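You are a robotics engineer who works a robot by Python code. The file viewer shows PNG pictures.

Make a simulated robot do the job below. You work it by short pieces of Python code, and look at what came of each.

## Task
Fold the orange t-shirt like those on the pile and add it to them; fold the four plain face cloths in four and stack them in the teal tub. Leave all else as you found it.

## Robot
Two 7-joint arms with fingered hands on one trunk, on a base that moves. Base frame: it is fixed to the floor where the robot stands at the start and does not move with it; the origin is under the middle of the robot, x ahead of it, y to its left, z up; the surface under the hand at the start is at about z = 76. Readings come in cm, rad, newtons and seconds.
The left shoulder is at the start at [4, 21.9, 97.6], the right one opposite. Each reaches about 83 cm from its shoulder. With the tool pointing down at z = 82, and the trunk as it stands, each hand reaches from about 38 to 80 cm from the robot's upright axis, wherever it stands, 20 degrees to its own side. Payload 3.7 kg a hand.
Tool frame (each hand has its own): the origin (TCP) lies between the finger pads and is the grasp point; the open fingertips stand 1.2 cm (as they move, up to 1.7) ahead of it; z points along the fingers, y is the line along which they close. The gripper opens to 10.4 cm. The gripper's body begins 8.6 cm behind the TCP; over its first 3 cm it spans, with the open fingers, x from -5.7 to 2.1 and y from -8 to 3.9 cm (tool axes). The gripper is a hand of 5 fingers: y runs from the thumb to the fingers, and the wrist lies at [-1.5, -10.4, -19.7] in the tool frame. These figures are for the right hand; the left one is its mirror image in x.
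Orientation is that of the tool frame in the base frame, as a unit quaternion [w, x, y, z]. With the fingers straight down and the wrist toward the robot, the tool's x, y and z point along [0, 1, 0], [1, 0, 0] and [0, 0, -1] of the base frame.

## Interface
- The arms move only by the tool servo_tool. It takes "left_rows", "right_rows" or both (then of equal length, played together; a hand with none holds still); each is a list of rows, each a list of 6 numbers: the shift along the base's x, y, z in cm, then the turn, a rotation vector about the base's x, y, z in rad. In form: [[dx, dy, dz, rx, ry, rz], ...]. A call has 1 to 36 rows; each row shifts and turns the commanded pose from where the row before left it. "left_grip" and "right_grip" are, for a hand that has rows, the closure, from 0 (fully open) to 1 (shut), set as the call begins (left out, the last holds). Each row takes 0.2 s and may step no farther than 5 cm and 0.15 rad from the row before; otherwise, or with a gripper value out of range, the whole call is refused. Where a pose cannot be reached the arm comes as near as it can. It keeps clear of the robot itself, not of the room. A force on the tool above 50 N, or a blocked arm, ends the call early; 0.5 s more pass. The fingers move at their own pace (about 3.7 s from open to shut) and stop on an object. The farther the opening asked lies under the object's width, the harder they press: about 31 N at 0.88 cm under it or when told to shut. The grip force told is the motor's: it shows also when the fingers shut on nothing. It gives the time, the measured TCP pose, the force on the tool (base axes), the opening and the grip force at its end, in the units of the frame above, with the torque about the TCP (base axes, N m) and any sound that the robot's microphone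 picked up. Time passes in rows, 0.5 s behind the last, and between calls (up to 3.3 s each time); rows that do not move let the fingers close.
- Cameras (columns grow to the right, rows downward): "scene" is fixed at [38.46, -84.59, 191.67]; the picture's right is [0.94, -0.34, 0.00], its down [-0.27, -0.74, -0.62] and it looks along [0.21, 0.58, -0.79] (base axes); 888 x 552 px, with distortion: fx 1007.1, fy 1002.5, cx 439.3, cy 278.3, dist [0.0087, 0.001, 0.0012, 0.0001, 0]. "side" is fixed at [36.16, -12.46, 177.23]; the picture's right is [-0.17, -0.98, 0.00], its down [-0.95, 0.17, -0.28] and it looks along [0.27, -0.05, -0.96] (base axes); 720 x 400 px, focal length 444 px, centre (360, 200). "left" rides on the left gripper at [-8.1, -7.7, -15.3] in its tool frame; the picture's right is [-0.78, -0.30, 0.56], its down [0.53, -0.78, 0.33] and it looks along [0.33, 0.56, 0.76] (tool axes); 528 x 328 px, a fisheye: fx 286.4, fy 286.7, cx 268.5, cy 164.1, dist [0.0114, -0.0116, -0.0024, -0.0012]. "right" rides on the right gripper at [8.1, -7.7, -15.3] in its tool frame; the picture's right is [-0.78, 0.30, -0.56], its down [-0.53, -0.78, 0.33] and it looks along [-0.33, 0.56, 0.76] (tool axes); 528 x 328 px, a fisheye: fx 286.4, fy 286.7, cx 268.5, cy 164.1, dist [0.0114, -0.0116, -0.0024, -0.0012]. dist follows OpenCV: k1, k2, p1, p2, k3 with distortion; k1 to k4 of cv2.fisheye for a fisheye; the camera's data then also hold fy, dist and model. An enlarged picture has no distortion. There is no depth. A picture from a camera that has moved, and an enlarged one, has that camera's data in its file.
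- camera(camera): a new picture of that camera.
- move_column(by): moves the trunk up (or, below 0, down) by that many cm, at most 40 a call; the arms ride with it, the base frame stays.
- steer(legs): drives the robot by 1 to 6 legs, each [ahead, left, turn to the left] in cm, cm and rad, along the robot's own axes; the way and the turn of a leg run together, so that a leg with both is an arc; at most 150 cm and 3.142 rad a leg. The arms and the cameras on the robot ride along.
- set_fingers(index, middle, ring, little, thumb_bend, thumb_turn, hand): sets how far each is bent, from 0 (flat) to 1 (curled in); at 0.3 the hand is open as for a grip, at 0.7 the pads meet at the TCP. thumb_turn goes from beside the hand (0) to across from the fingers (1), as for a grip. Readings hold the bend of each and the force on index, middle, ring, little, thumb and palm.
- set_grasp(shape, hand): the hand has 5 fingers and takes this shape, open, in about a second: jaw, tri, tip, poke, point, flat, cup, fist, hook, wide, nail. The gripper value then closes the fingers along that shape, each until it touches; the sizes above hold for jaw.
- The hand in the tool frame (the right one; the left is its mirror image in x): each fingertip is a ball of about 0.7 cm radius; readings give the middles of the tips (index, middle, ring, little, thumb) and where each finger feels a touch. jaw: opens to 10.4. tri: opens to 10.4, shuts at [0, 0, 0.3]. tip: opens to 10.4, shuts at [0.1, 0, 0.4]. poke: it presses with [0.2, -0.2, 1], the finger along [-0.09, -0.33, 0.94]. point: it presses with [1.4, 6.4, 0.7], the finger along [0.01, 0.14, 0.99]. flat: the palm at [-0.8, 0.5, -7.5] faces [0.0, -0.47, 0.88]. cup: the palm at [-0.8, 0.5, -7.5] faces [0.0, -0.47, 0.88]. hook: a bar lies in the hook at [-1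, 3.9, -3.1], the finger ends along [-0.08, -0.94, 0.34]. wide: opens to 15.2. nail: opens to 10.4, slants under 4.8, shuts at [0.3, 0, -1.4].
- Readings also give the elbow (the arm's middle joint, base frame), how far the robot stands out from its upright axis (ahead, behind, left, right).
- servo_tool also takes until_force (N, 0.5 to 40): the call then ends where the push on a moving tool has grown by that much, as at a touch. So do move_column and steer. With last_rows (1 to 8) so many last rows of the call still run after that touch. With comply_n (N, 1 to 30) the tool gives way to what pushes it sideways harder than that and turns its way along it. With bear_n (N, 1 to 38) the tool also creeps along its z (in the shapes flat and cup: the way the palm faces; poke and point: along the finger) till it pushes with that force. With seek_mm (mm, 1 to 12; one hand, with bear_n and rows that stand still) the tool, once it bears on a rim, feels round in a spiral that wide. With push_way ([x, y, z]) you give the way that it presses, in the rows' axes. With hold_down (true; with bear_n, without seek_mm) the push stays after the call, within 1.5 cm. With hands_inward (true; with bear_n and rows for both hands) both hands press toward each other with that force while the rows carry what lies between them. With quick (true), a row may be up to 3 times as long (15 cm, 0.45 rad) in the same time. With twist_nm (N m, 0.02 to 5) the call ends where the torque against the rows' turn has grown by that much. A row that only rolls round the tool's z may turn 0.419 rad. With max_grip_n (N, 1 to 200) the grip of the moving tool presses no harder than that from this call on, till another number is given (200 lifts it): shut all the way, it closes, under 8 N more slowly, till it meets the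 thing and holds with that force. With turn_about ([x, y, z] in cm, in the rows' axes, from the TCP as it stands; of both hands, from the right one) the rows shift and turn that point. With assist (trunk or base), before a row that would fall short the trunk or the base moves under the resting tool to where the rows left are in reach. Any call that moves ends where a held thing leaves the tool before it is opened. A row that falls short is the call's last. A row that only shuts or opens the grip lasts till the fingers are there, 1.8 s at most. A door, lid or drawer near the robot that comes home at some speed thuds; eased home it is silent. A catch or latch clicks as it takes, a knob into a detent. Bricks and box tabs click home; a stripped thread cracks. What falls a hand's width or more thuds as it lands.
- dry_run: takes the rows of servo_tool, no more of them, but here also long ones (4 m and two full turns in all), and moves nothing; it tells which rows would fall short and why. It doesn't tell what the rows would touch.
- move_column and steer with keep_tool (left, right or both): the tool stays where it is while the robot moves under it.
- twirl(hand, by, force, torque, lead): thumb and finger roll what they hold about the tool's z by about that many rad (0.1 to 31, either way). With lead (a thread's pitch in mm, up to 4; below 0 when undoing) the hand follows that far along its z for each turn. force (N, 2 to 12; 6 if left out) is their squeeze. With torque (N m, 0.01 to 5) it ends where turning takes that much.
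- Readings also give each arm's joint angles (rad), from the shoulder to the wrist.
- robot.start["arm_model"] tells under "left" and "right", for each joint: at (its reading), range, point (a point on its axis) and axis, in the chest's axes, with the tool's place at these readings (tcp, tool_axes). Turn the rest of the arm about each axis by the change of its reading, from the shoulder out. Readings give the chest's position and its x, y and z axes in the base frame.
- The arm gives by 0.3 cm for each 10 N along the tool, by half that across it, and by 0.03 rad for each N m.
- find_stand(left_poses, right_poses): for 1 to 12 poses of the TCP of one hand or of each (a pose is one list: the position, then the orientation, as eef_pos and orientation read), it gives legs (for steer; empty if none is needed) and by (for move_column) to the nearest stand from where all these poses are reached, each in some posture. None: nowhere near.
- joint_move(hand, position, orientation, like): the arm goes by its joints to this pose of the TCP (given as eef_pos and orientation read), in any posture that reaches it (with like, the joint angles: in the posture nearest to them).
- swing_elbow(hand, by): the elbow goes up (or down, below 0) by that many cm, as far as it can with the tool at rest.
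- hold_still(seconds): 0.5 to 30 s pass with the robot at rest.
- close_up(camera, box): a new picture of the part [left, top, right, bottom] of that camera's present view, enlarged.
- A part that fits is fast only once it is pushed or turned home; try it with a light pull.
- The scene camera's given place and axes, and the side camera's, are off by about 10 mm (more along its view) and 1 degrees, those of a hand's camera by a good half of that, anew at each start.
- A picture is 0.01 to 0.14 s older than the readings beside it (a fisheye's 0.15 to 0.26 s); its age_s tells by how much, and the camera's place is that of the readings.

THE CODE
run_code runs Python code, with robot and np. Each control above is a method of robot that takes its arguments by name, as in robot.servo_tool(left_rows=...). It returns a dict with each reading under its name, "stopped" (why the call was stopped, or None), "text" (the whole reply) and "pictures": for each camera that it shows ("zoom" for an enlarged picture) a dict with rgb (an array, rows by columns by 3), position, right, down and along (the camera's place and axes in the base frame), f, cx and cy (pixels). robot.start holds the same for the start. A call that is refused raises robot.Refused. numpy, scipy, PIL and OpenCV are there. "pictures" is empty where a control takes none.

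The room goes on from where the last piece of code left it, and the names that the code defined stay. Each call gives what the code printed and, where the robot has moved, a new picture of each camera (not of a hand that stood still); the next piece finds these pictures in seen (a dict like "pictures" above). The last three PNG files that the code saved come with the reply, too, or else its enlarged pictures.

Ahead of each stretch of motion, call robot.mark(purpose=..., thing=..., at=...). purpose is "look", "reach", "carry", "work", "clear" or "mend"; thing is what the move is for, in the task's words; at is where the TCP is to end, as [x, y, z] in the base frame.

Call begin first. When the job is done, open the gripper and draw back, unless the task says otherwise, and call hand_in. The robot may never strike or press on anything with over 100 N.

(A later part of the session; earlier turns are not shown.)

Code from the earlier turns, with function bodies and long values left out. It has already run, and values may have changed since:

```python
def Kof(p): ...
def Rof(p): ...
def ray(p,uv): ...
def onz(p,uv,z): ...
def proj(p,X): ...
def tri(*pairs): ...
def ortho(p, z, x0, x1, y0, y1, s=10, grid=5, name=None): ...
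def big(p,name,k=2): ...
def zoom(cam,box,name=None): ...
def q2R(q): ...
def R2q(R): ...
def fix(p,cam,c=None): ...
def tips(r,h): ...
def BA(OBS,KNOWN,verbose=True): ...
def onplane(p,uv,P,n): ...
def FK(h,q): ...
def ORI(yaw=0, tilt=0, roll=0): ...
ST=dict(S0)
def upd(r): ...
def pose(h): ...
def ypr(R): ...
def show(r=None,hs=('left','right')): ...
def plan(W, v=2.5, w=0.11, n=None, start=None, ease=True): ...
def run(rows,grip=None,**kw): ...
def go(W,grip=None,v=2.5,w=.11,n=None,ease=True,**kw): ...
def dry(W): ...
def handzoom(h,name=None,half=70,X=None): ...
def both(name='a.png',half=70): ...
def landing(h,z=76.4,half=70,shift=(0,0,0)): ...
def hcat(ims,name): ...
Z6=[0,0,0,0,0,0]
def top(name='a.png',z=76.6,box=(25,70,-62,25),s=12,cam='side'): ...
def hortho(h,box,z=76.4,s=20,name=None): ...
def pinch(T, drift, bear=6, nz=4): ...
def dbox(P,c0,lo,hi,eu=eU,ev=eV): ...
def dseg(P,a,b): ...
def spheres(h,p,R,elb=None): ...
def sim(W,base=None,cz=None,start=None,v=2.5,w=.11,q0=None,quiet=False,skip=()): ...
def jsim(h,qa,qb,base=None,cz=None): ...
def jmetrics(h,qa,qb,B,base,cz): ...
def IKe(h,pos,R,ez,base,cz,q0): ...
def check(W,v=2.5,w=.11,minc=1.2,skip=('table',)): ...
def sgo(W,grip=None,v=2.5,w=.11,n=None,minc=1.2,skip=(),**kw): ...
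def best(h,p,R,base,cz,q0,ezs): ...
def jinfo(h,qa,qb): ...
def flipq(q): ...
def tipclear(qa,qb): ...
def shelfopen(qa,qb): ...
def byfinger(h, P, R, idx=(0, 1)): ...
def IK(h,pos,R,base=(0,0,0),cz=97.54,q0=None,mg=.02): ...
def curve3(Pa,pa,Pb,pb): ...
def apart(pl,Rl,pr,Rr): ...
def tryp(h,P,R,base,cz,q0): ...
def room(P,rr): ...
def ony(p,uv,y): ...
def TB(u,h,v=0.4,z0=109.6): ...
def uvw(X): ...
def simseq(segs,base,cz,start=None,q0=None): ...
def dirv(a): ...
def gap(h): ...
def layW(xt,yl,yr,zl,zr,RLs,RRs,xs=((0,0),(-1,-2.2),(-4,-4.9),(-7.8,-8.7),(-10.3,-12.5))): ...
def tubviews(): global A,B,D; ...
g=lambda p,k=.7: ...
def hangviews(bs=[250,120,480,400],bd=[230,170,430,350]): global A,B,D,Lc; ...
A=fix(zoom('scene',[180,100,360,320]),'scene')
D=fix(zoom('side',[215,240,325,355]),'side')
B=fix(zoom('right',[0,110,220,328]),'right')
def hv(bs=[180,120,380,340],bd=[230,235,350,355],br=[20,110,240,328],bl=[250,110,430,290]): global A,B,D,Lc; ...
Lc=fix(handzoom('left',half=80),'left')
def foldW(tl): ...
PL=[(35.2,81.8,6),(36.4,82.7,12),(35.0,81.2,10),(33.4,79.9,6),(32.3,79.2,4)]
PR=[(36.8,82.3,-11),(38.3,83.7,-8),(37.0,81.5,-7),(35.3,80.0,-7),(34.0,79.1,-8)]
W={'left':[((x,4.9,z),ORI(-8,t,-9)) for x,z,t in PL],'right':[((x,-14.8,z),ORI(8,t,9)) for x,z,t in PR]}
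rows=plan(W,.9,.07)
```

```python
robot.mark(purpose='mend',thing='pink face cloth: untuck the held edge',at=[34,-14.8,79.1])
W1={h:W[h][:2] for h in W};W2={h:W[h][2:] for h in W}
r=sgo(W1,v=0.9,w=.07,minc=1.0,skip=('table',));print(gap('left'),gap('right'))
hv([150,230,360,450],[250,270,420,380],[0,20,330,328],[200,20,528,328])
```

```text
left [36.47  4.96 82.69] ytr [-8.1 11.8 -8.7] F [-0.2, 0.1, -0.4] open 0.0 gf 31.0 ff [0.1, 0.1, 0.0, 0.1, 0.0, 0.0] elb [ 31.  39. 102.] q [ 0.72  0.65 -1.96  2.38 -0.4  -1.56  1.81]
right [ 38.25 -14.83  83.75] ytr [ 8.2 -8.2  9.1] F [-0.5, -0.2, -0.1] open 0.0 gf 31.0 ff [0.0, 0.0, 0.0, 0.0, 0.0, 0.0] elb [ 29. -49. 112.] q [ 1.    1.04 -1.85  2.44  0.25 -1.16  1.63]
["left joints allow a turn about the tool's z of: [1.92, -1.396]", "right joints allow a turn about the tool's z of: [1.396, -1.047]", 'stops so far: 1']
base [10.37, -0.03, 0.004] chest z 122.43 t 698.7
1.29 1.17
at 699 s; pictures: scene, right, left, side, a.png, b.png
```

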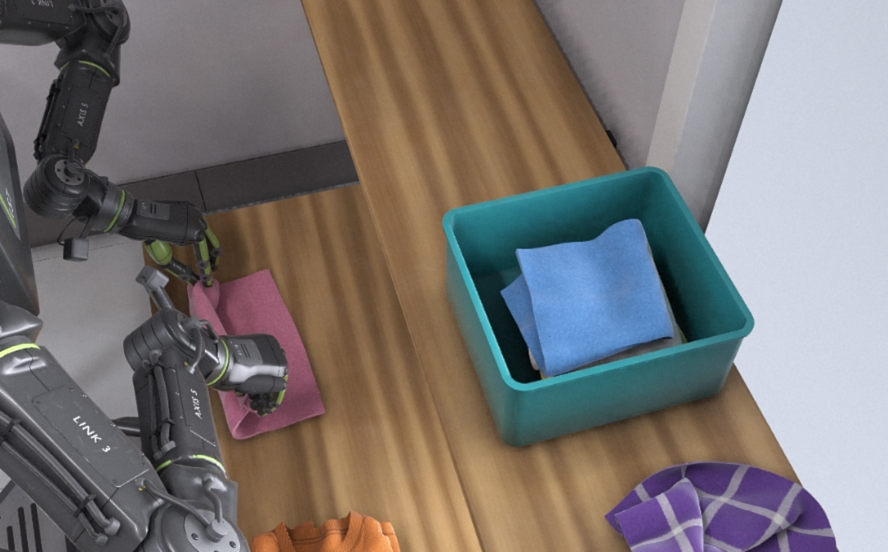

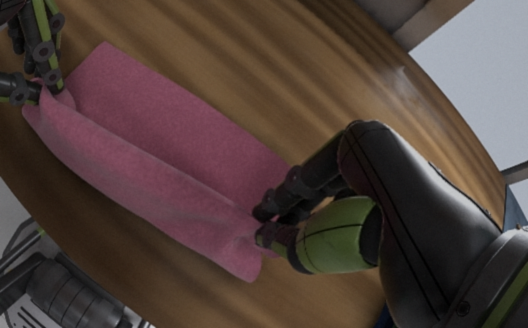

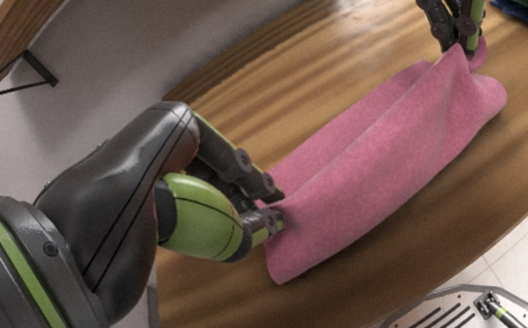

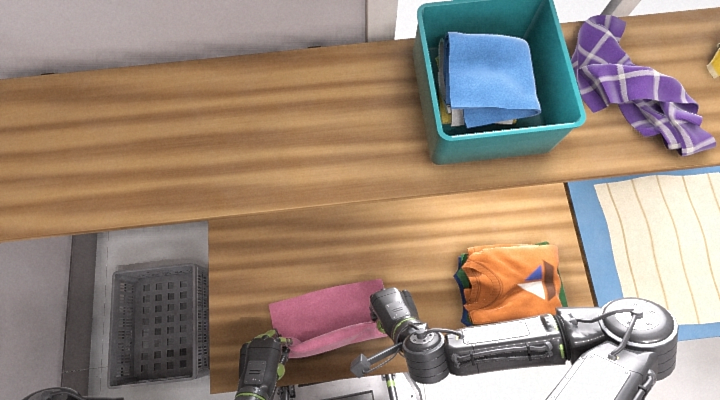

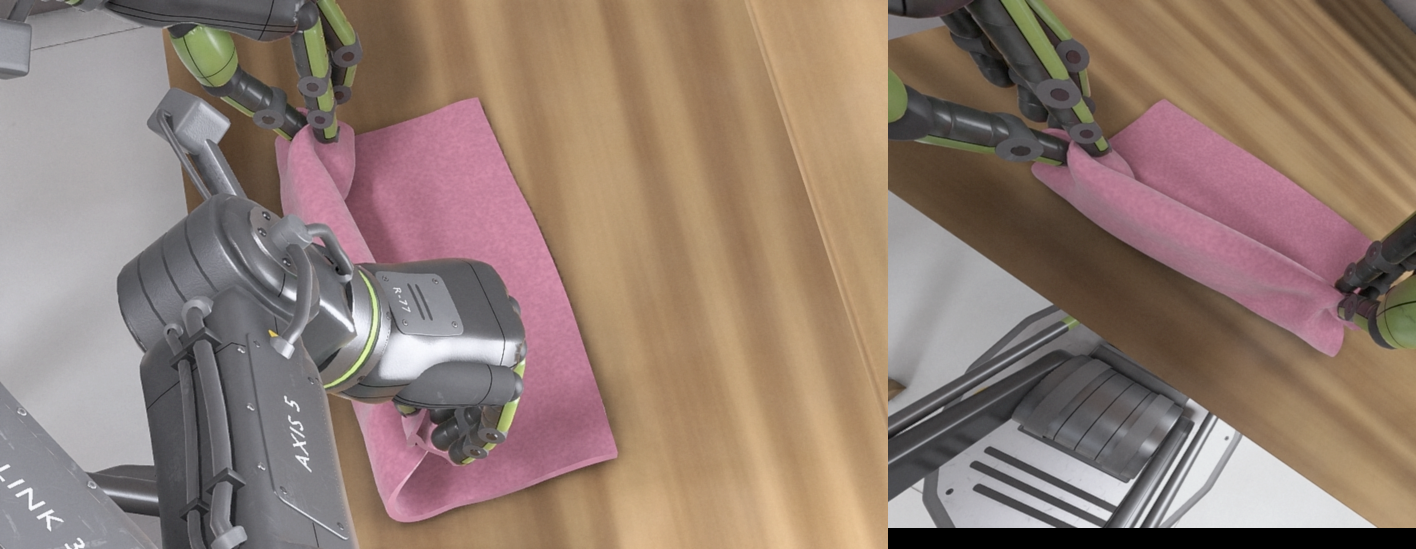

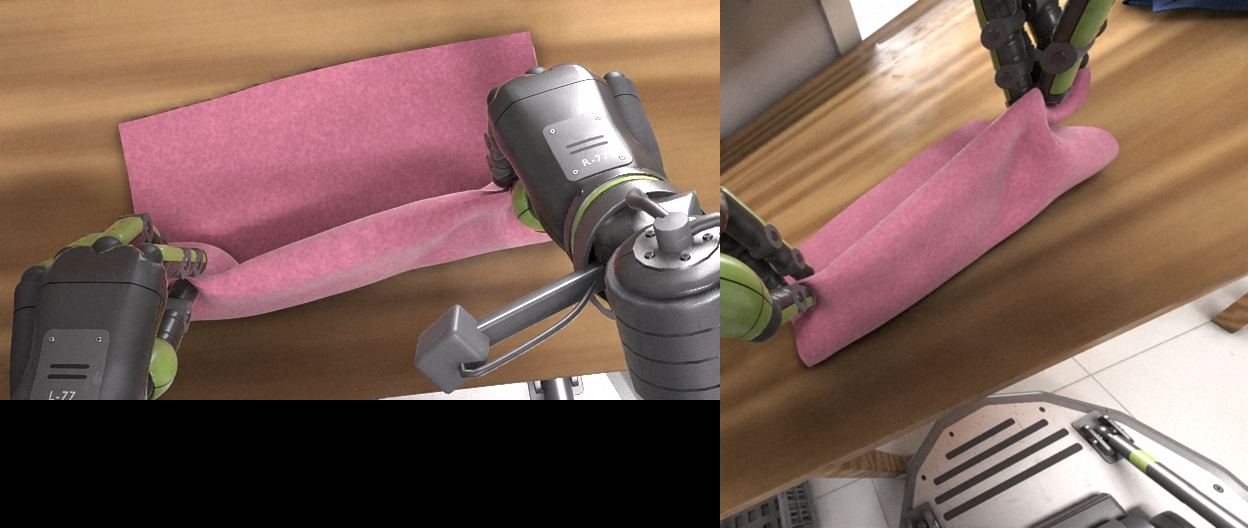

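```python
r=sgo(W2,v=0.8,w=.07,minc=1.0,skip=('table',));print(gap('left'),gap('right'))
hv([150,230,360,450],[250,270,420,380],[0,20,330,328],[200,20,528,328])
```

```text
left [32.25  4.86 79.19] ytr [-7.9  4.2 -8.8] F [-0.5, 0.3, -0.2] open 0.0 gf 30.7 ff [0.0, 0.0, 0.0, 0.1, 0.0, 0.0] elb [ 30.  39. 101.] q [ 0.65  0.62 -1.98  2.34 -0.35 -1.56  1.84]
right [ 34.04 -14.77  79.13] ytr [ 8.1 -8.   9. ] F [-0.2, -0.1, 0.5] open 0.0 gf 31.3 ff [0.0, 0.0, 0.0, 0.0, 0.0, 0.0] elb [ 28. -48. 109.] q [ 0.82  1.02 -1.93  2.4  -0.01 -1.16  1.74]
["left joints allow a turn about the tool's z of: [5.934, -1.222]", "right joints allow a turn about the tool's z of: [1.396, -1.047]", 'stops so far: 1']
base [10.37, -0.03, 0.004] chest z 122.31 t 701.4
1.25 1.17
at 701 s; pictures: scene, right, left, side, a.png, b.png
```

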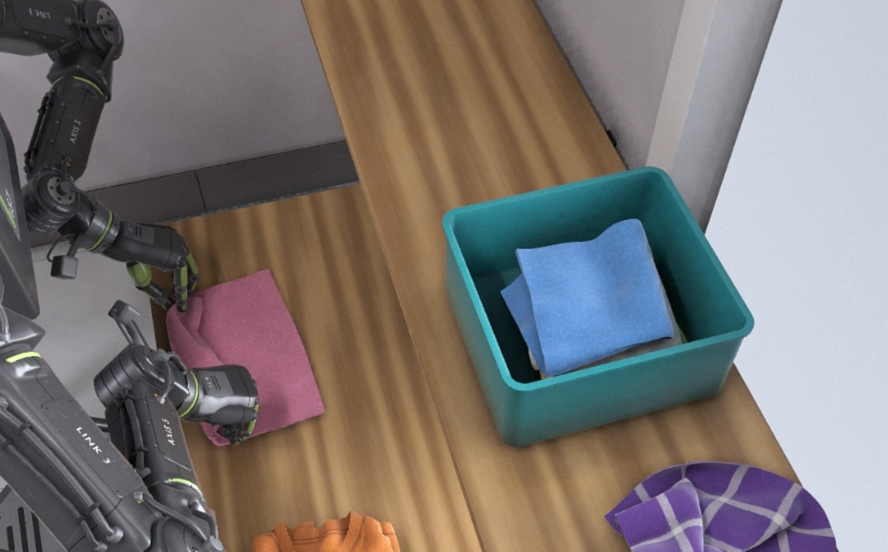

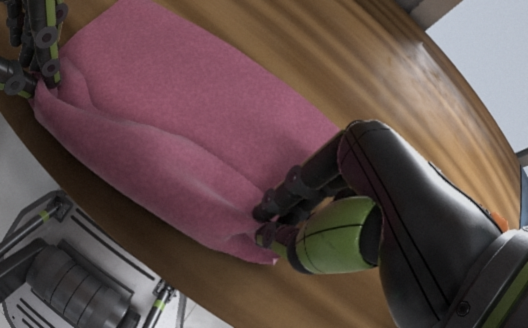

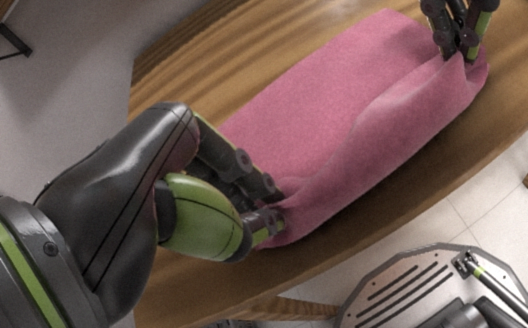

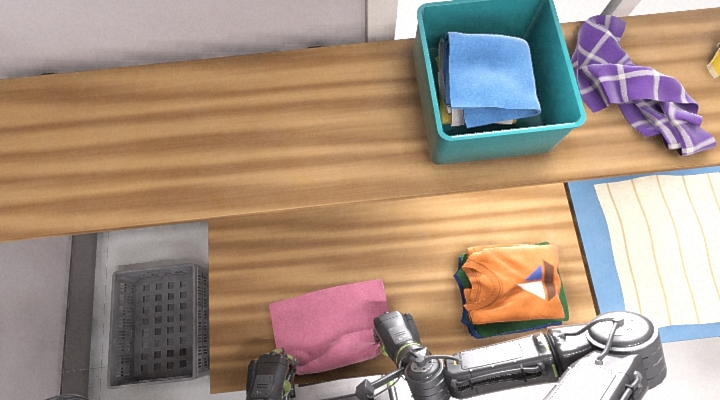

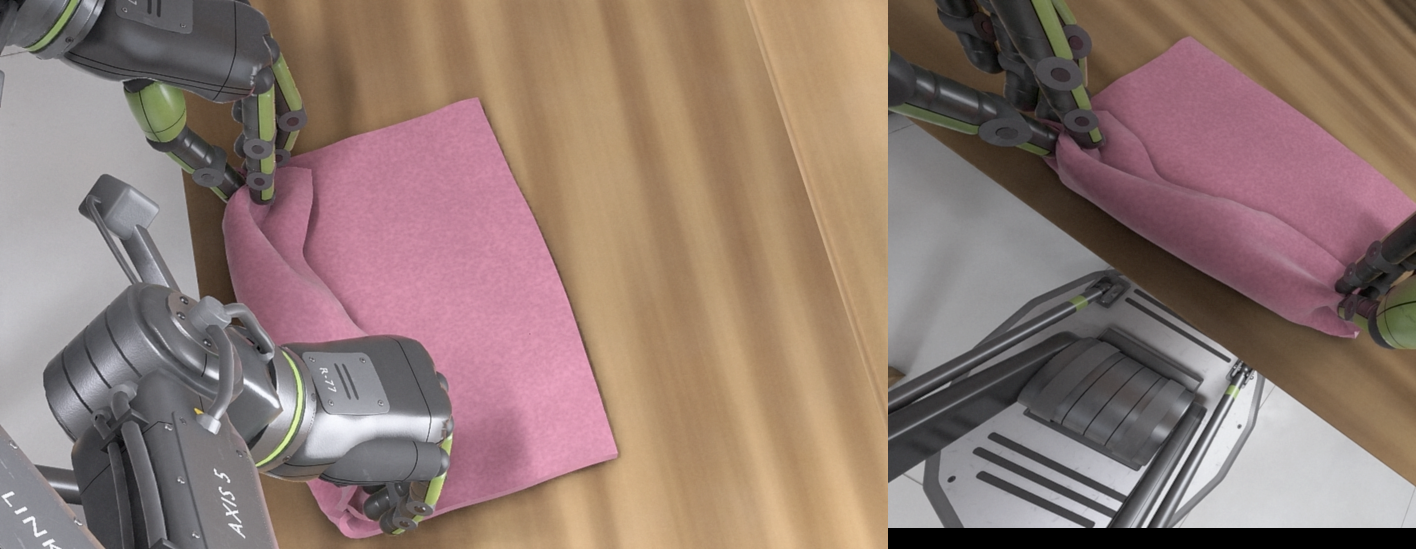

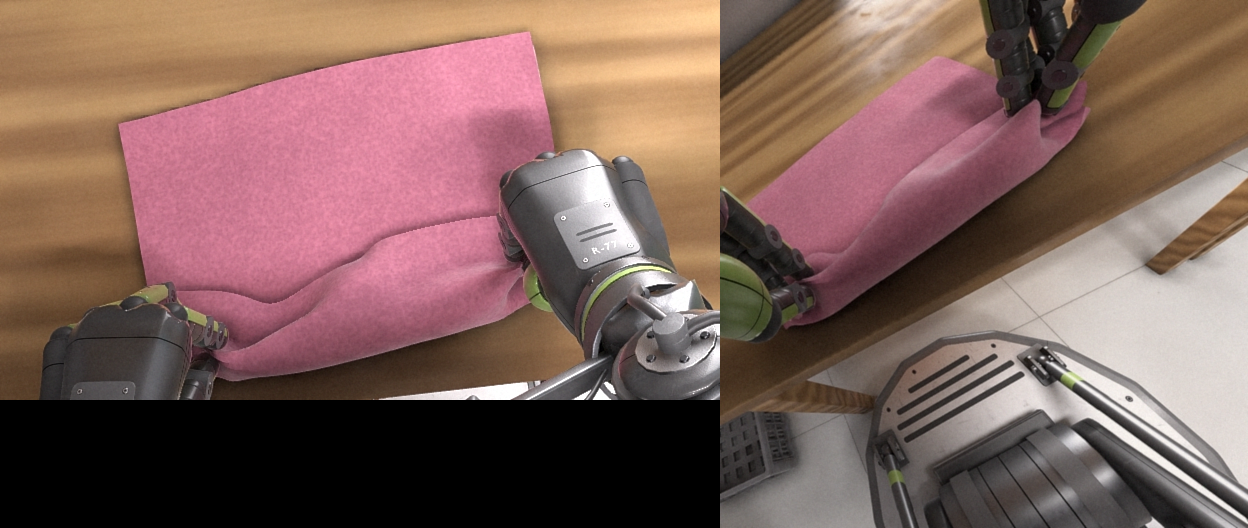

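```python
W={'left':[((32.6,4.9,79.2),ORI(8,7,-14)),((33.6,4.9,79.2),ORI(17,10,-17))],'right':[((34.6,-14.8,79.1),ORI(-6,-3,14)),((36.0,-14.8,79.1),ORI(-15,2,17))]}
simseq([('toe',W)],ST['robot x, y, heading'],ST['chest position'][2]);print(check(W,.8,.07,1.0,('table',)))
rows=plan(W,.8,.07);print(robot.dry_run(left_rows=rows['left'],right_rows=rows['right'])['text'][:300])
```

```text
toe: l e0.0 j2 0.52 j4 2.23..2.32 j6 -1.80..-1.59 {} | r e0.0 j2 0.97 j4 2.36..2.40 j6 -1.39..-1.17 {} |  apart 4.1
[]
every row is in reach
left fingertips at the last pose, as now bent (base frame): [[34.5, 4.3, 79.0], [33.7, 6.0, 78.4], [33.0, 7.5, 78.3], [32.6, 9.2, 79.0], [33.0, 4.4, 78.8]]
right fingertips at the last pose, as now bent (base frame): [[36.8, -14.2, 78.8], [36.1, -15.9, 78.3], [35.3, -17.3, 78.2
at 702 s; pictures: scene, side
```

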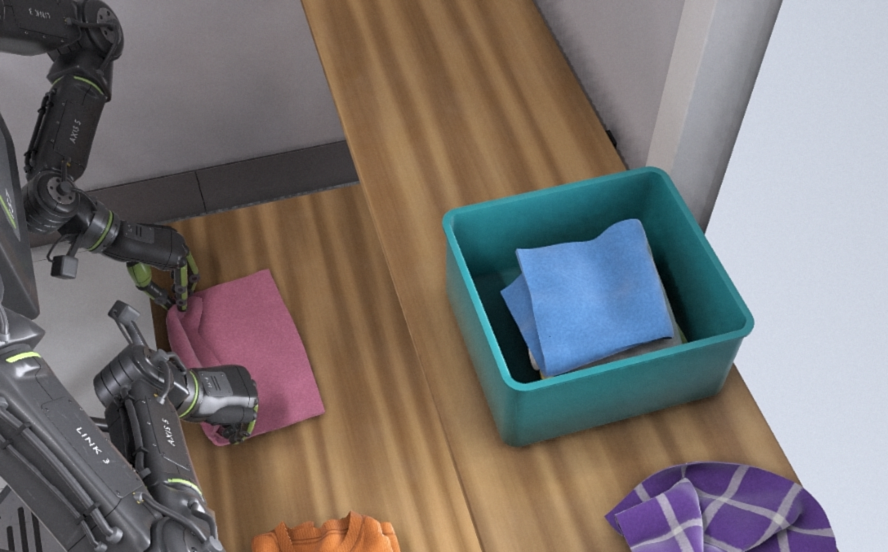

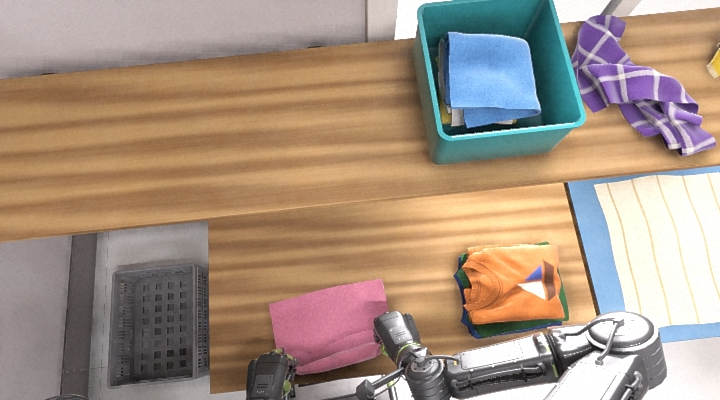

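```python
robot.mark(purpose='work',thing='pink face cloth: first fold',at=[41.3,-14.8,79])
r=sgo(W,v=0.8,w=.07,minc=1.0,skip=('table',));print(gap('left'),gap('right'))
hv([150,230,360,450],[250,270,420,380],[0,20,330,328],[200,20,528,328])
```

```text
left [33.6   4.85 79.12] ytr [ 16.5  10.  -16.8] F [-0.5, 0.7, 0.0] open 0.0 gf 30.6 ff [0.0, 0.0, 0.0, 0.0, 0.1, 0.0] elb [26. 36. 97.] q [ 0.45  0.53 -1.88  2.23 -0.57 -1.78  2.11]
right [ 35.91 -14.83  79.08] ytr [-15.1   1.9  17.2] F [0.4, -0.1, 0.0] open 0.0 gf 31.6 ff [0.0, 0.0, 0.0, 0.0, 0.1, 0.2] elb [ 25. -47. 106.] q [ 0.59  0.96 -1.86  2.37 -0.39 -1.4   2.18]
["left joints allow a turn about the tool's z of: [2.443, -1.222]", "right joints allow a turn about the tool's z of: [1.222, -5.76]", 'stops so far: 1']
base [10.37, -0.03, 0.004] chest z 122.33 t 704.9
1.33 1.23
at 705 s; pictures: scene, right, left, side, a.png, b.png
```

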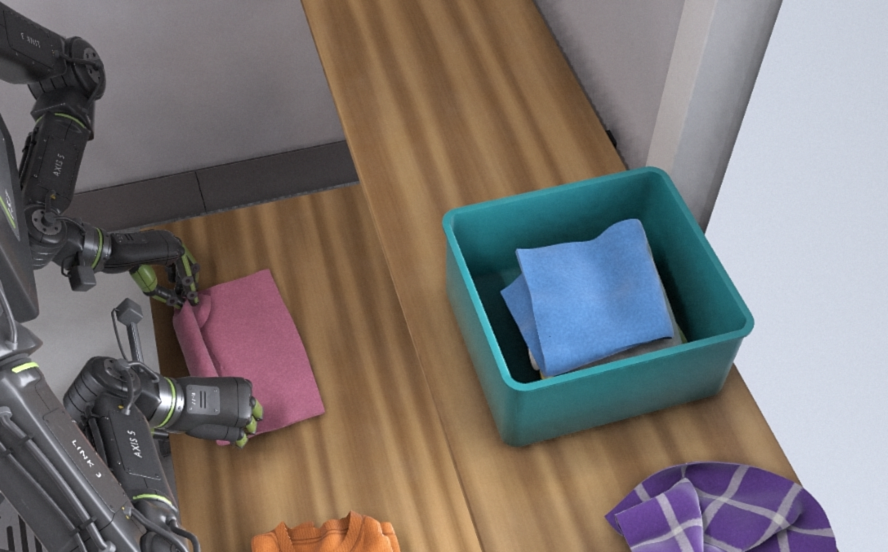

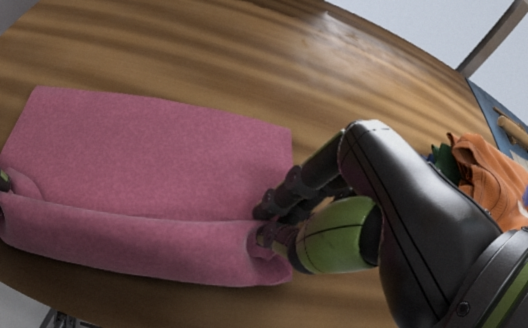

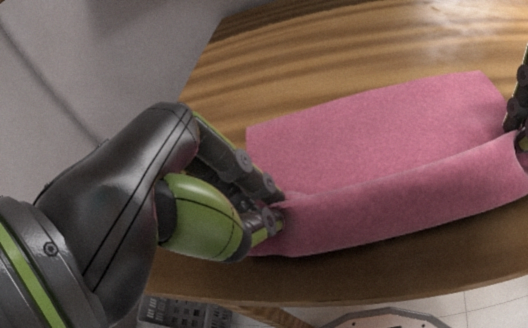

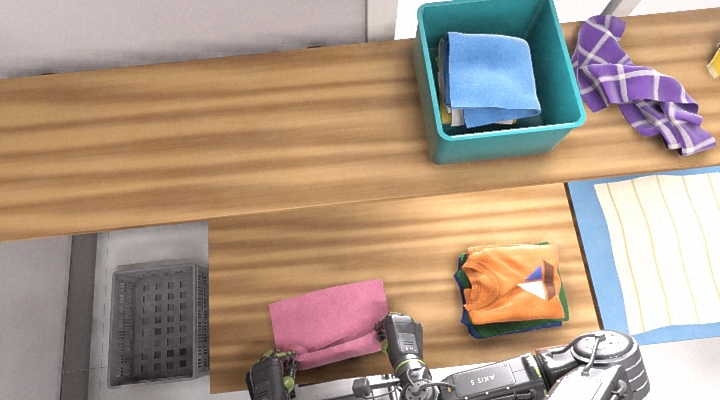

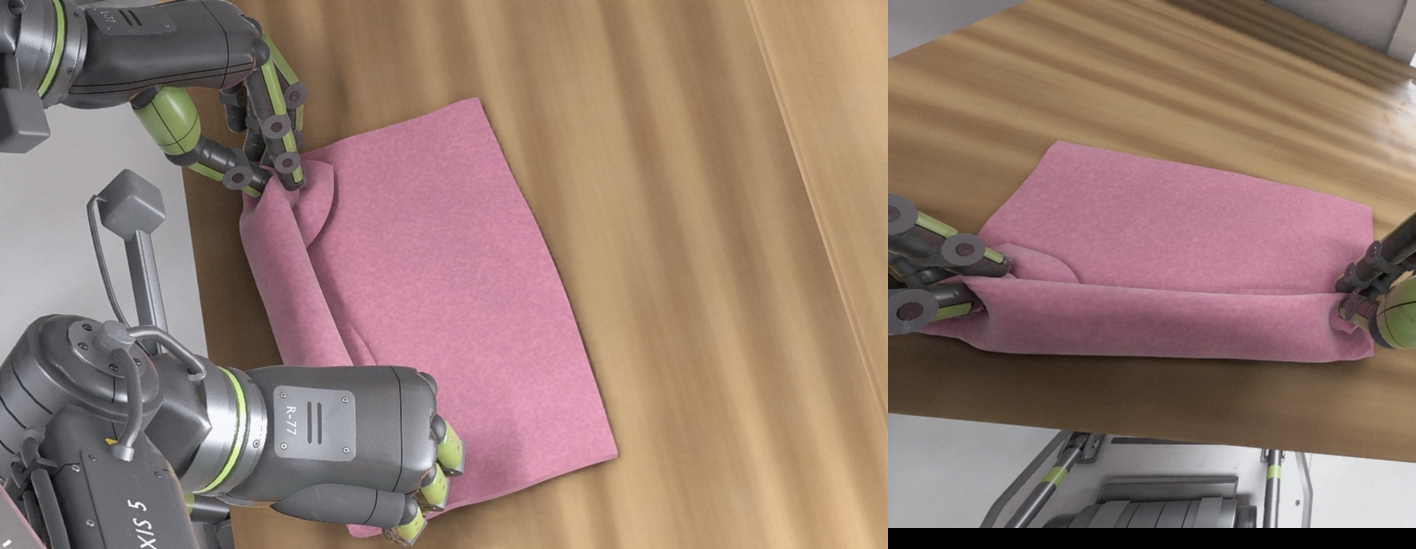

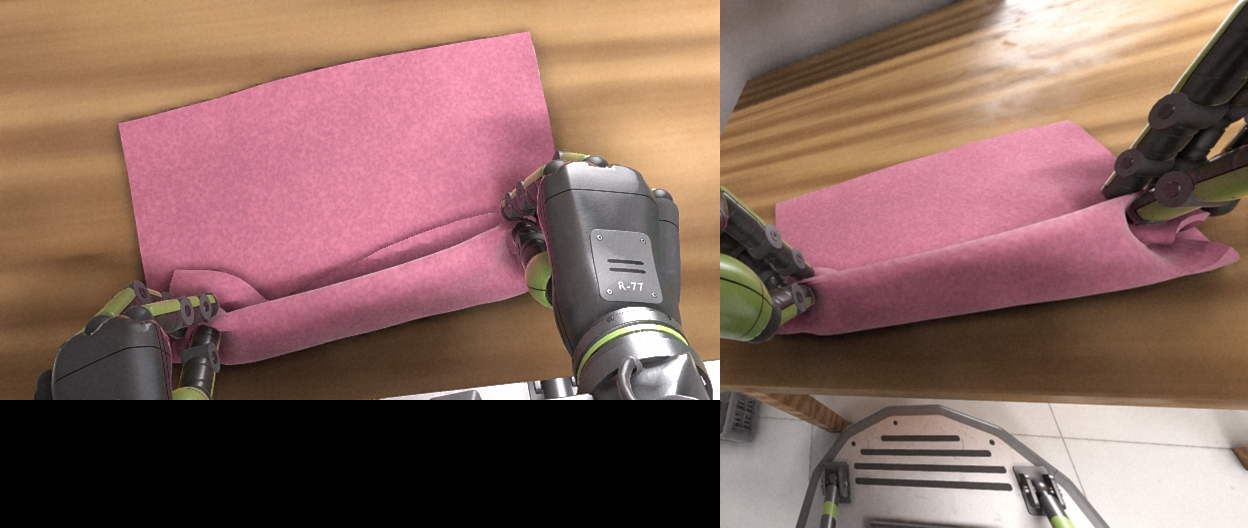

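```python
PL=[(35.3,83,6,2,-15),(37.8,89.5,-4,-17,-14),(39.5,95.3,-8,-26,-14),(40.0,96.4,-8,-26,-14),(42.3,95.4,-8,-20,-14),(45.8,94.0,-8,-9,-13)]
PR=[(37.2,83.5,-6,-8,15),(38.5,90,4,-21,14),(39.8,95.7,8,-28,13),(40.2,96.8,8,-28,13),(42.6,95.8,8,-21,13),(46.2,94.4,8,-10,12)]
W={'left':[((x,4.8,z),ORI(yw,t,ro)) for x,z,yw,t,ro in PL],'right':[((x,-14.8,z),ORI(yw,t,ro)) for x,z,yw,t,ro in PR]}
QL=[(50.3,90.5,-6,4,-12),(54.8,85.6,-4,16,-10),(58.6,81.2,-2,26,-8),(60.2,79.8,0,30,-7),(59.7,78.7,0,28,-6)]
QR=[(51.0,90.8,6,4,12),(55.9,85.8,4,16,10),(60.2,81.2,2,24,8),(62.0,79.6,0,26,7),(61.6,78.6,0,24,6)]
W2={'left':[((x,4.8,z),ORI(yw,t,ro)) for x,z,yw,t,ro in QL],'right':[((x,-14.8,z),ORI(yw,t,ro)) for x,z,yw,t,ro in QR]}
simseq([('up',W),('flat',W2)],ST['robot x, y, heading'],ST['chest position'][2]);print(check(W,1.4,.08,1.0,('table',)))
rows=plan(W,1.4,.08);print(len(rows['left']),robot.dry_run(left_rows=rows['left'],right_rows=rows['right'])['text'][:300])
```

```text
up: l e0.0 j2 0.55 j4 2.28..2.46 j6 -1.75..-1.47 {} | r e0.0 j2 1.00 j4 2.37..2.49 j6 -1.34..-1.16 {} |  apart 4.8
flat: l e0.0 j2 0.48 j4 1.68..2.30 j6 -1.44..-1.13 {} | r e0.0 j2 0.74 j4 1.73..2.36 j6 -1.12..-0.92 {} |  apart 1.9
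[]
22 every row is in reach
left fingertips at the last pose, as now bent (base frame): [[46.2, 3.9, 93.6], [46.3, 5.9, 93.3], [46.1, 7.5, 93.4], [46.6, 9.2, 94.2], [45.0, 4.8, 93.9]]
right fingertips at the last pose, as now bent (base frame): [[46.7, -13.9, 94.0], [46.8, -15.8, 93.6], [46.5, -17.4, 93.8
at 705 s; pictures: scene, side
```

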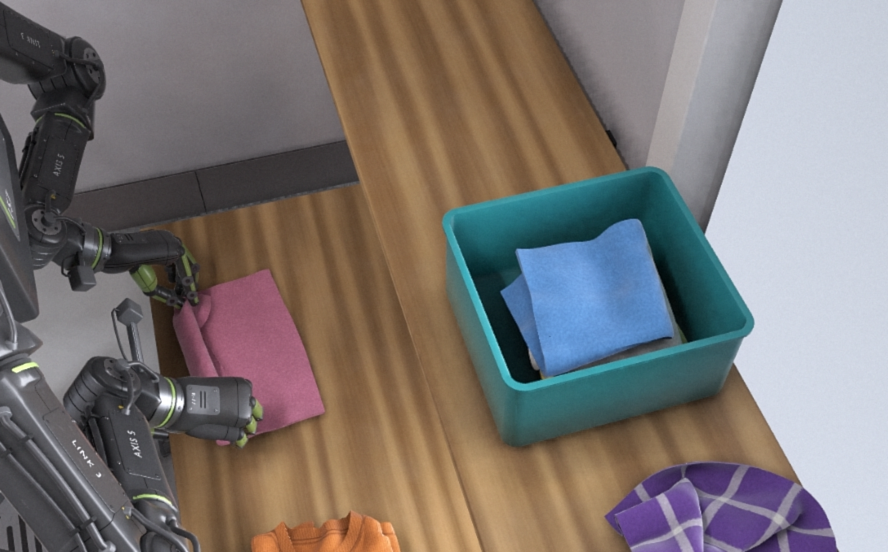

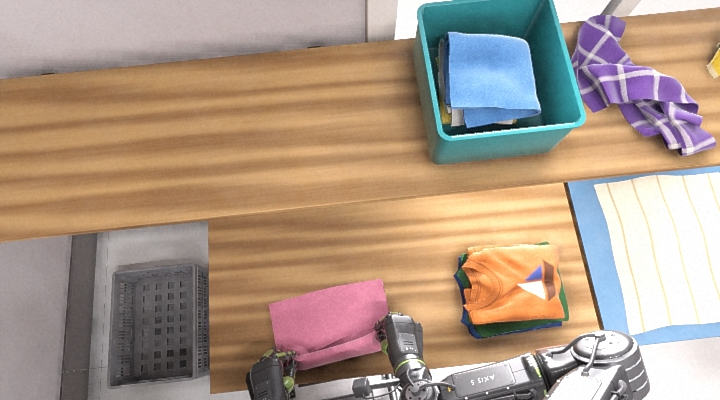

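```python
PL=[(35.5,83,6,2,-15),(38.3,89.5,-4,-18,-14),(40.0,95.3,-8,-28,-14),(40.3,96.8,-8,-29,-14),(41.8,95.7,-8,-25,-14),(45.0,95.0,-8,-14,-13),(48.0,93.0,-7,-4,-12),(50.3,90.5,-6,4,-12)]
PR=[(37.5,83.5,-6,-9,15),(39.0,90,4,-23,14),(40.4,95.7,8,-30,13),(40.6,97.2,8,-31,13),(42.1,96.1,8,-26,13),(45.3,95.4,8,-15,12),(48.5,93.4,7,-4,12),(51.0,90.8,6,4,12)]
W={'left':[((x,4.8,z),ORI(yw,t,ro)) for x,z,yw,t,ro in PL],'right':[((x,-14.8,z),ORI(yw,t,ro)) for x,z,yw,t,ro in PR]}
simseq([('up',W)],ST['robot x, y, heading'],ST['chest position'][2])
robot.mark(purpose='mend',thing='pink face cloth: lay it out flat',at=[61.6,-14.8,78.6])
r=sgo(W,v=1.2,w=.08,minc=1.0,skip=('table',));print(gap('left'),gap('right'))
hv([190,180,420,430],[240,230,420,340],[0,20,330,328],[200,20,528,328])
```

```text
up: l e0.0 j2 0.55 j4 2.24..2.45 j6 -1.76..-1.34 {} | r e0.0 j2 1.00 j4 2.30..2.47 j6 -1.34..-1.02 {} |  apart 4.9
left [50.32  4.8  90.52] ytr [ -5.6   3.7 -12.5] F [-0.3, 0.7, -0.3] open 0.0 gf 31.0 ff [0.0, 0.1, 0.0, 0.1, 0.0, 0.0] elb [ 36.  41. 108.] q [ 0.97  0.7  -1.47  2.25  0.35 -1.33  1.54]
right [ 51.04 -14.76  90.75] ytr [ 5.9  4.  11.8] F [0.3, -0.1, 0.1] open 0.0 gf 30.7 ff [0.0, 0.1, 0.1, 0.1, 0.0, 0.0] elb [ 30. -49. 115.] q [ 1.13  1.05 -1.63  2.31  0.41 -1.04  1.52]
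["left joints allow a turn about the tool's z of: [1.047, -1.571]", "right joints allow a turn about the tool's z of: [1.745, -0.698]", 'stops so far: 1']
base [10.37, -0.03, 0.004] chest z 122.45 t 711.7
1.31 1.23
at 712 s; pictures: scene, right, left, side, a.png, b.png
```

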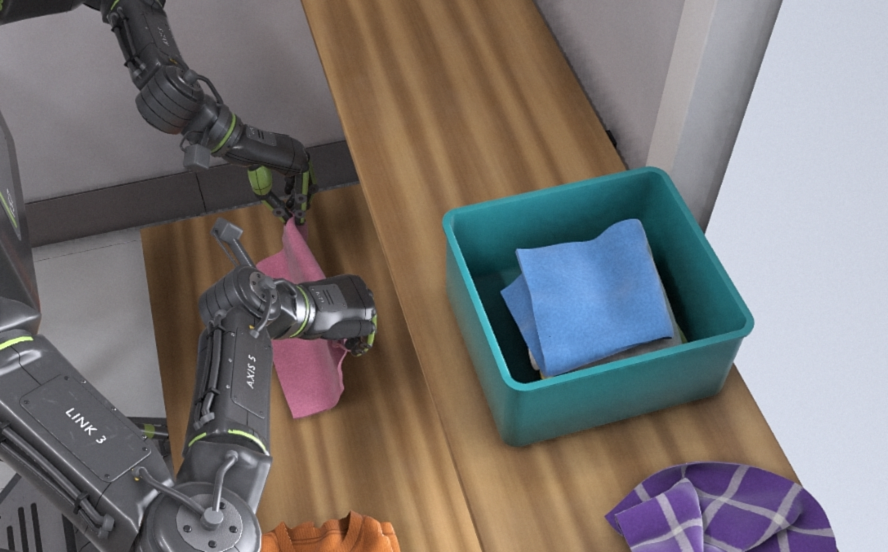

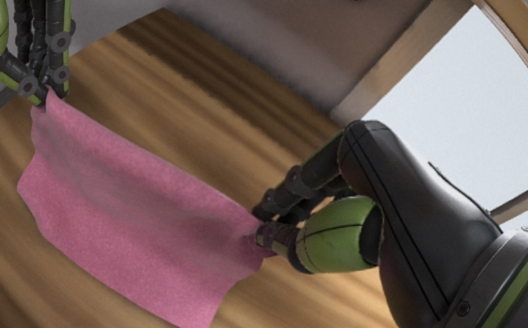

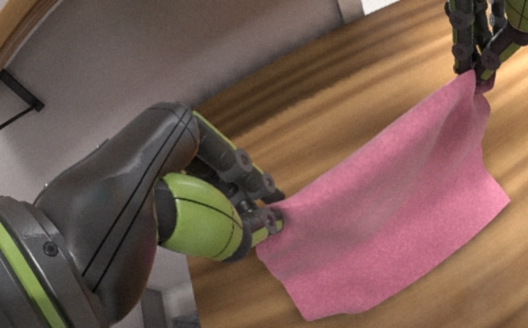

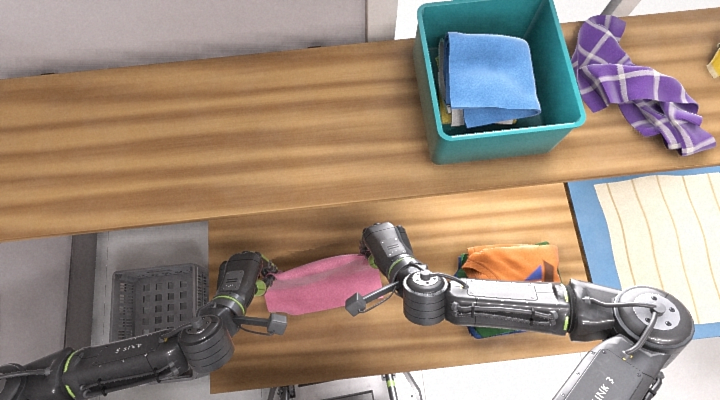

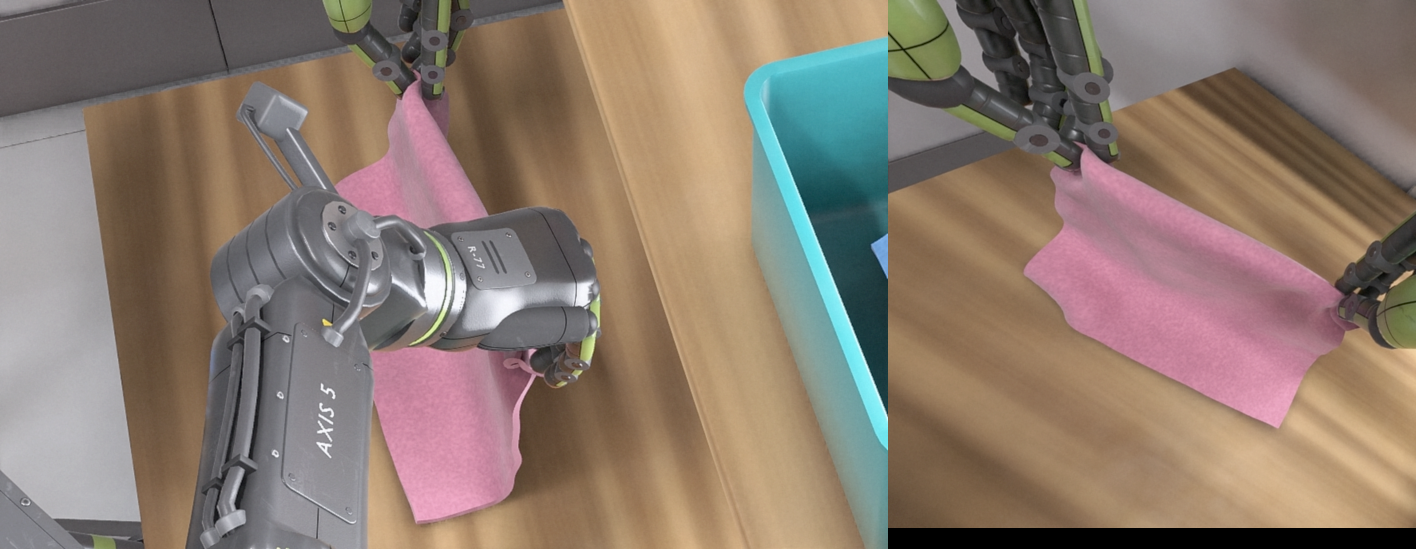

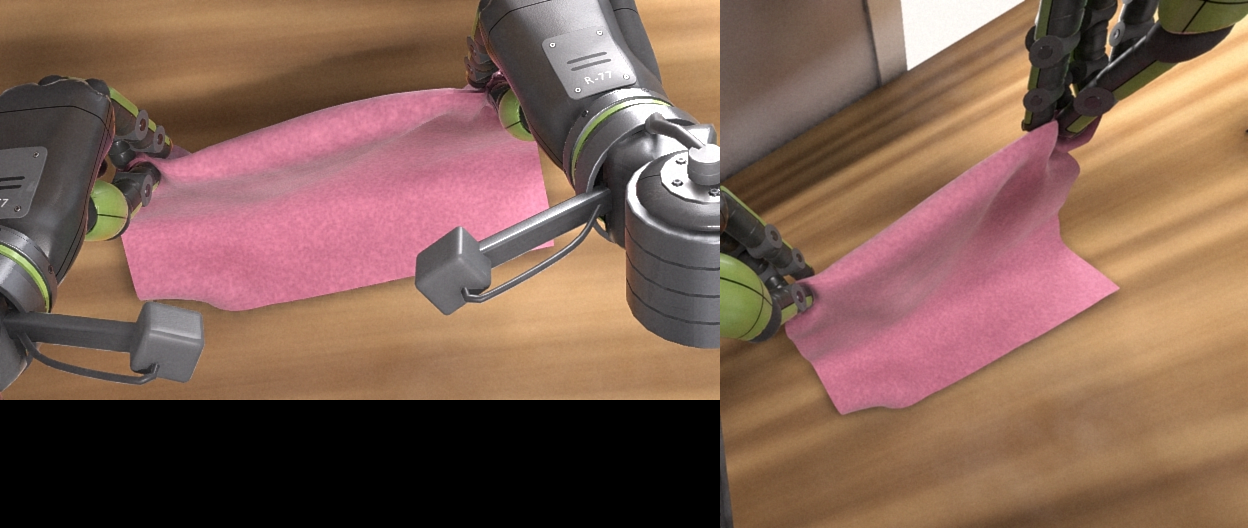

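```python
print(onz(D,[(139,301),(240,311),(553,246)],76.5).round(1))
QL=[(55.0,86.0,-4,16,-11),(59.0,81.8,-2,26,-10),(60.8,80.3,0,31,-9),(60.0,78.8,0,29,-9)]
QR=[(56.0,86.0,4,16,11),(60.2,81.6,2,24,10),(62.2,79.9,0,27,9),(61.6,78.7,0,25,9)]
W2={'left':[((x,4.8,z),ORI(yw,t,ro)) for x,z,yw,t,ro in QL],'right':[((x,-14.8,z),ORI(yw,t,ro)) for x,z,yw,t,ro in QR]}
simseq([('flat',W2)],ST['robot x, y, heading'],ST['chest position'][2])
r=sgo(W2,v=1.2,w=.08,minc=1.0,skip=('table',));print(gap('left'),gap('right'))
hv([230,200,460,430],[240,200,420,330],[0,20,330,328],[200,20,528,328])
```

```text
[[ 44.3   8.3  76.5]
 [ 42.6   2.4  76.5]
 [ 43.1 -16.9  76.5]]
flat: l e0.0 j2 0.50 j4 1.68..2.21 j6 -1.30..-1.09 {} | r e0.0 j2 0.76 j4 1.72..2.26 j6 -1.00..-0.88 {} |  apart 3.4
left [60.09  4.82 78.82] ytr [-0.2 29.2 -8.8] F [0.0, 0.5, -0.2] open 0.0 gf 30.6 ff [0.1, 0.0, 0.0, 0.1, 0.0, 0.0] elb [ 33.  36. 101.] q [ 0.7   0.51 -1.57  1.69 -0.52 -1.09  1.85]
right [ 61.56 -14.86  78.68] ytr [ 0.3 25.4  8.7] F [1.4, 0.1, 0.4] open 0.0 gf 31.3 ff [0.1, 0.0, 0.0, 0.0, 0.0, 0.0] elb [ 32. -42. 105.] q [ 0.77  0.76 -1.59  1.74 -0.44 -0.9   1.92]
["left joints allow a turn about the tool's z of: [5.76, -2.443]", "right joints allow a turn about the tool's z of: [3.142, -5.585]", 'stops so far: 1']
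base [10.37, -0.03, 0.004] chest z 122.44 t 716.4
1.27 1.23
at 716 s; pictures: scene, right, left, side, a.png, b.png
```

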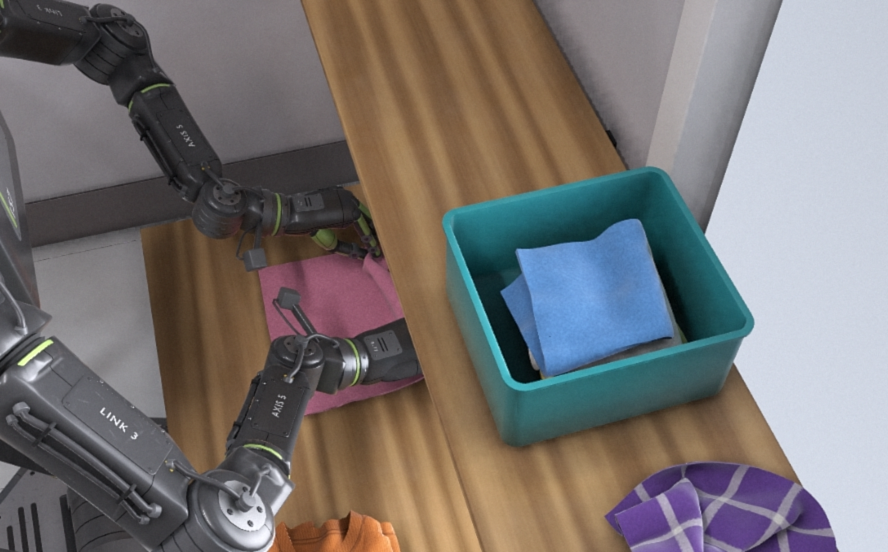

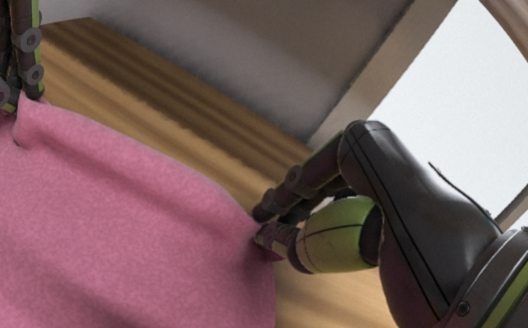

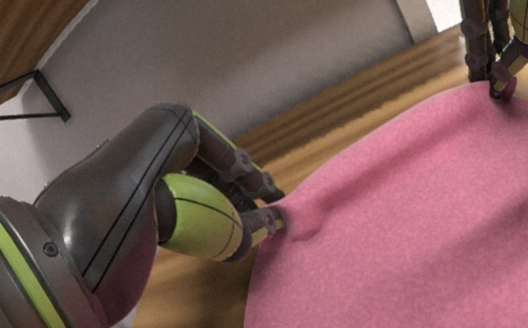

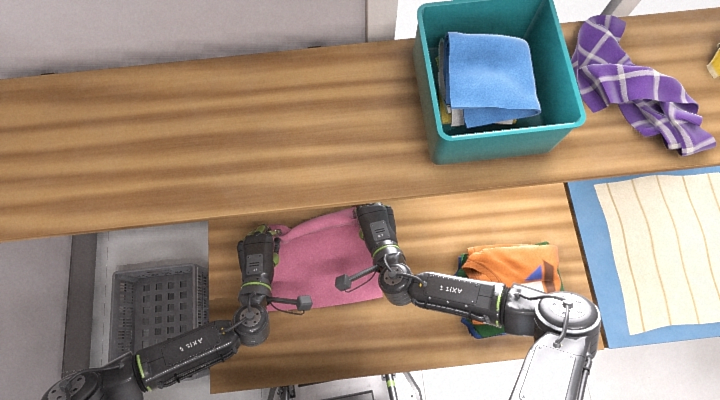

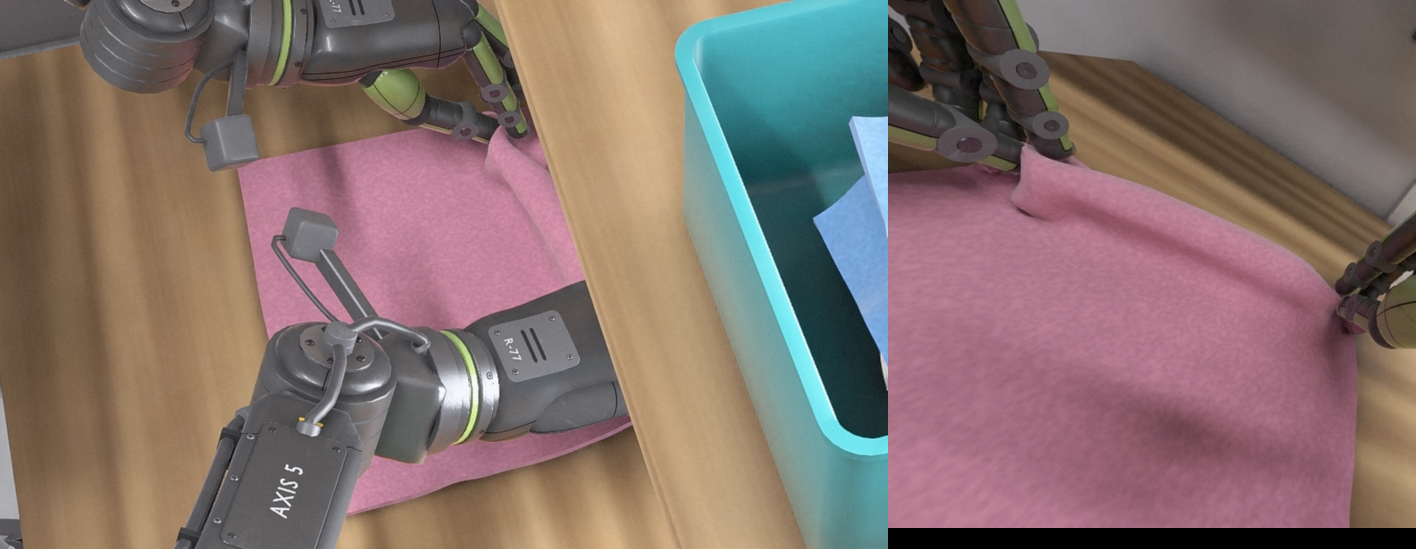

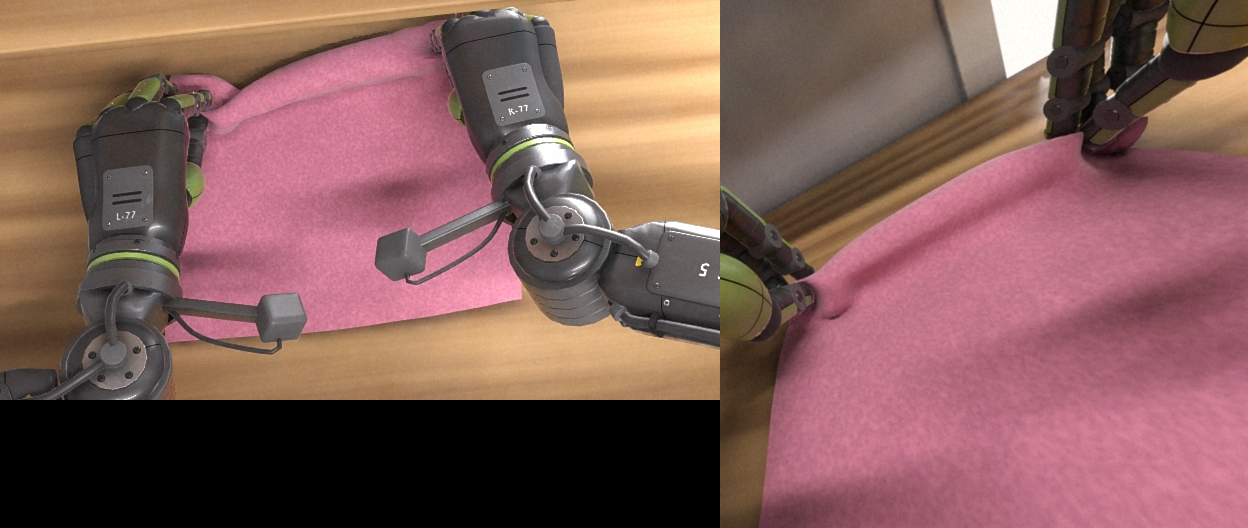

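```python
robot.mark(purpose='reach',thing='pink face cloth: centre line, for the first fold',at=[56.6,-15.3,77.3])
W={'left':[((59.3,4.8,78.7),ORI(0,27,-9))],'right':[((60.8,-14.8,78.6),ORI(0,23,9))]}
rows=plan(W,n=3);rows={h:rows[h]+[Z6]*3 for h in rows}
r=run(rows,grip=.67);show(r)
W={'left':[((58.3,5.2,81.3),ORI(-3,19,-8)),((56.5,6.0,83),ORI(-6,4,-5))],'right':[((59.3,-15,81.3),ORI(3,16,8)),((56.6,-15.3,83),ORI(6,4,5))]}
simseq([('hover',W)],ST['robot x, y, heading'],ST['chest position'][2])
r=sgo(W,v=1.3,w=.08,minc=1.0,skip=('table',))
hv([230,200,460,430],[240,200,420,330],[0,0,400,328],[150,0,528,328])
```

```text
left [59.3   4.75 78.65] ytr [ 0.1 27.  -9.3] F [0.0, 0.5, -0.1] open 3.51 gf 0.0 ff [0.0, 0.0, 0.0, 0.0, 0.0, 0.0] elb [ 33.  36. 101.] q [ 0.7   0.52 -1.56  1.72 -0.48 -1.1   1.83]
right [ 60.9  -14.79  78.61] ytr [-0.2 23.   9.1] F [1.2, 0.4, 0.1] open 3.56 gf 0.1 ff [0.0, 0.1, 0.0, 0.0, 0.1, 0.0] elb [ 32. -43. 105.] q [ 0.78  0.77 -1.59  1.76 -0.37 -0.91  1.88]
["left joints allow a turn about the tool's z of: [5.76, -2.443]", "right joints allow a turn about the tool's z of: [3.142, -5.585]", 'stops so far: 1']
base [10.37, -0.03, 0.004] chest z 122.44 t 717.7
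hover: l e0.0 j2 0.54 j4 1.78..1.90 j6 -1.18..-1.10 {} | r e0.0 j2 0.81 j4 1.82..1.97 j6 -0.95..-0.89 {} |  apart 4.0
left [56.46  6.07 82.95] ytr [-6.   3.9 -4.7] F [-0.2, 0.9, -0.4] open 3.51 gf 0.1 ff [0.1, 0.1, 0.1, 0.0, 0.0, 0.0] elb [ 36.  38. 107.] q [ 0.94  0.61 -1.53  1.92  0.28 -1.19  1.44]
right [ 56.52 -15.31  83.  ] ytr [6.  3.8 5. ] F [0.5, 0.1, 0.1] open 3.57 gf 0.1 ff [0.0, 0.0, 0.0, 0.1, 0.0, 0.1] elb [ 34. -45. 112.] q [ 1.08  0.87 -1.7   1.98  0.31 -0.97  1.49]
["left joints allow a turn about the tool's z of: [1.047, -1.92]", "right joints allow a turn about the tool's z of: [2.094, -1.047]", 'stops so far: 1']
base [10.37, -0.03, 0.004] chest z 122.41 t 719.6
at 720 s; pictures: scene, right, left, side, a.png, b.png
```

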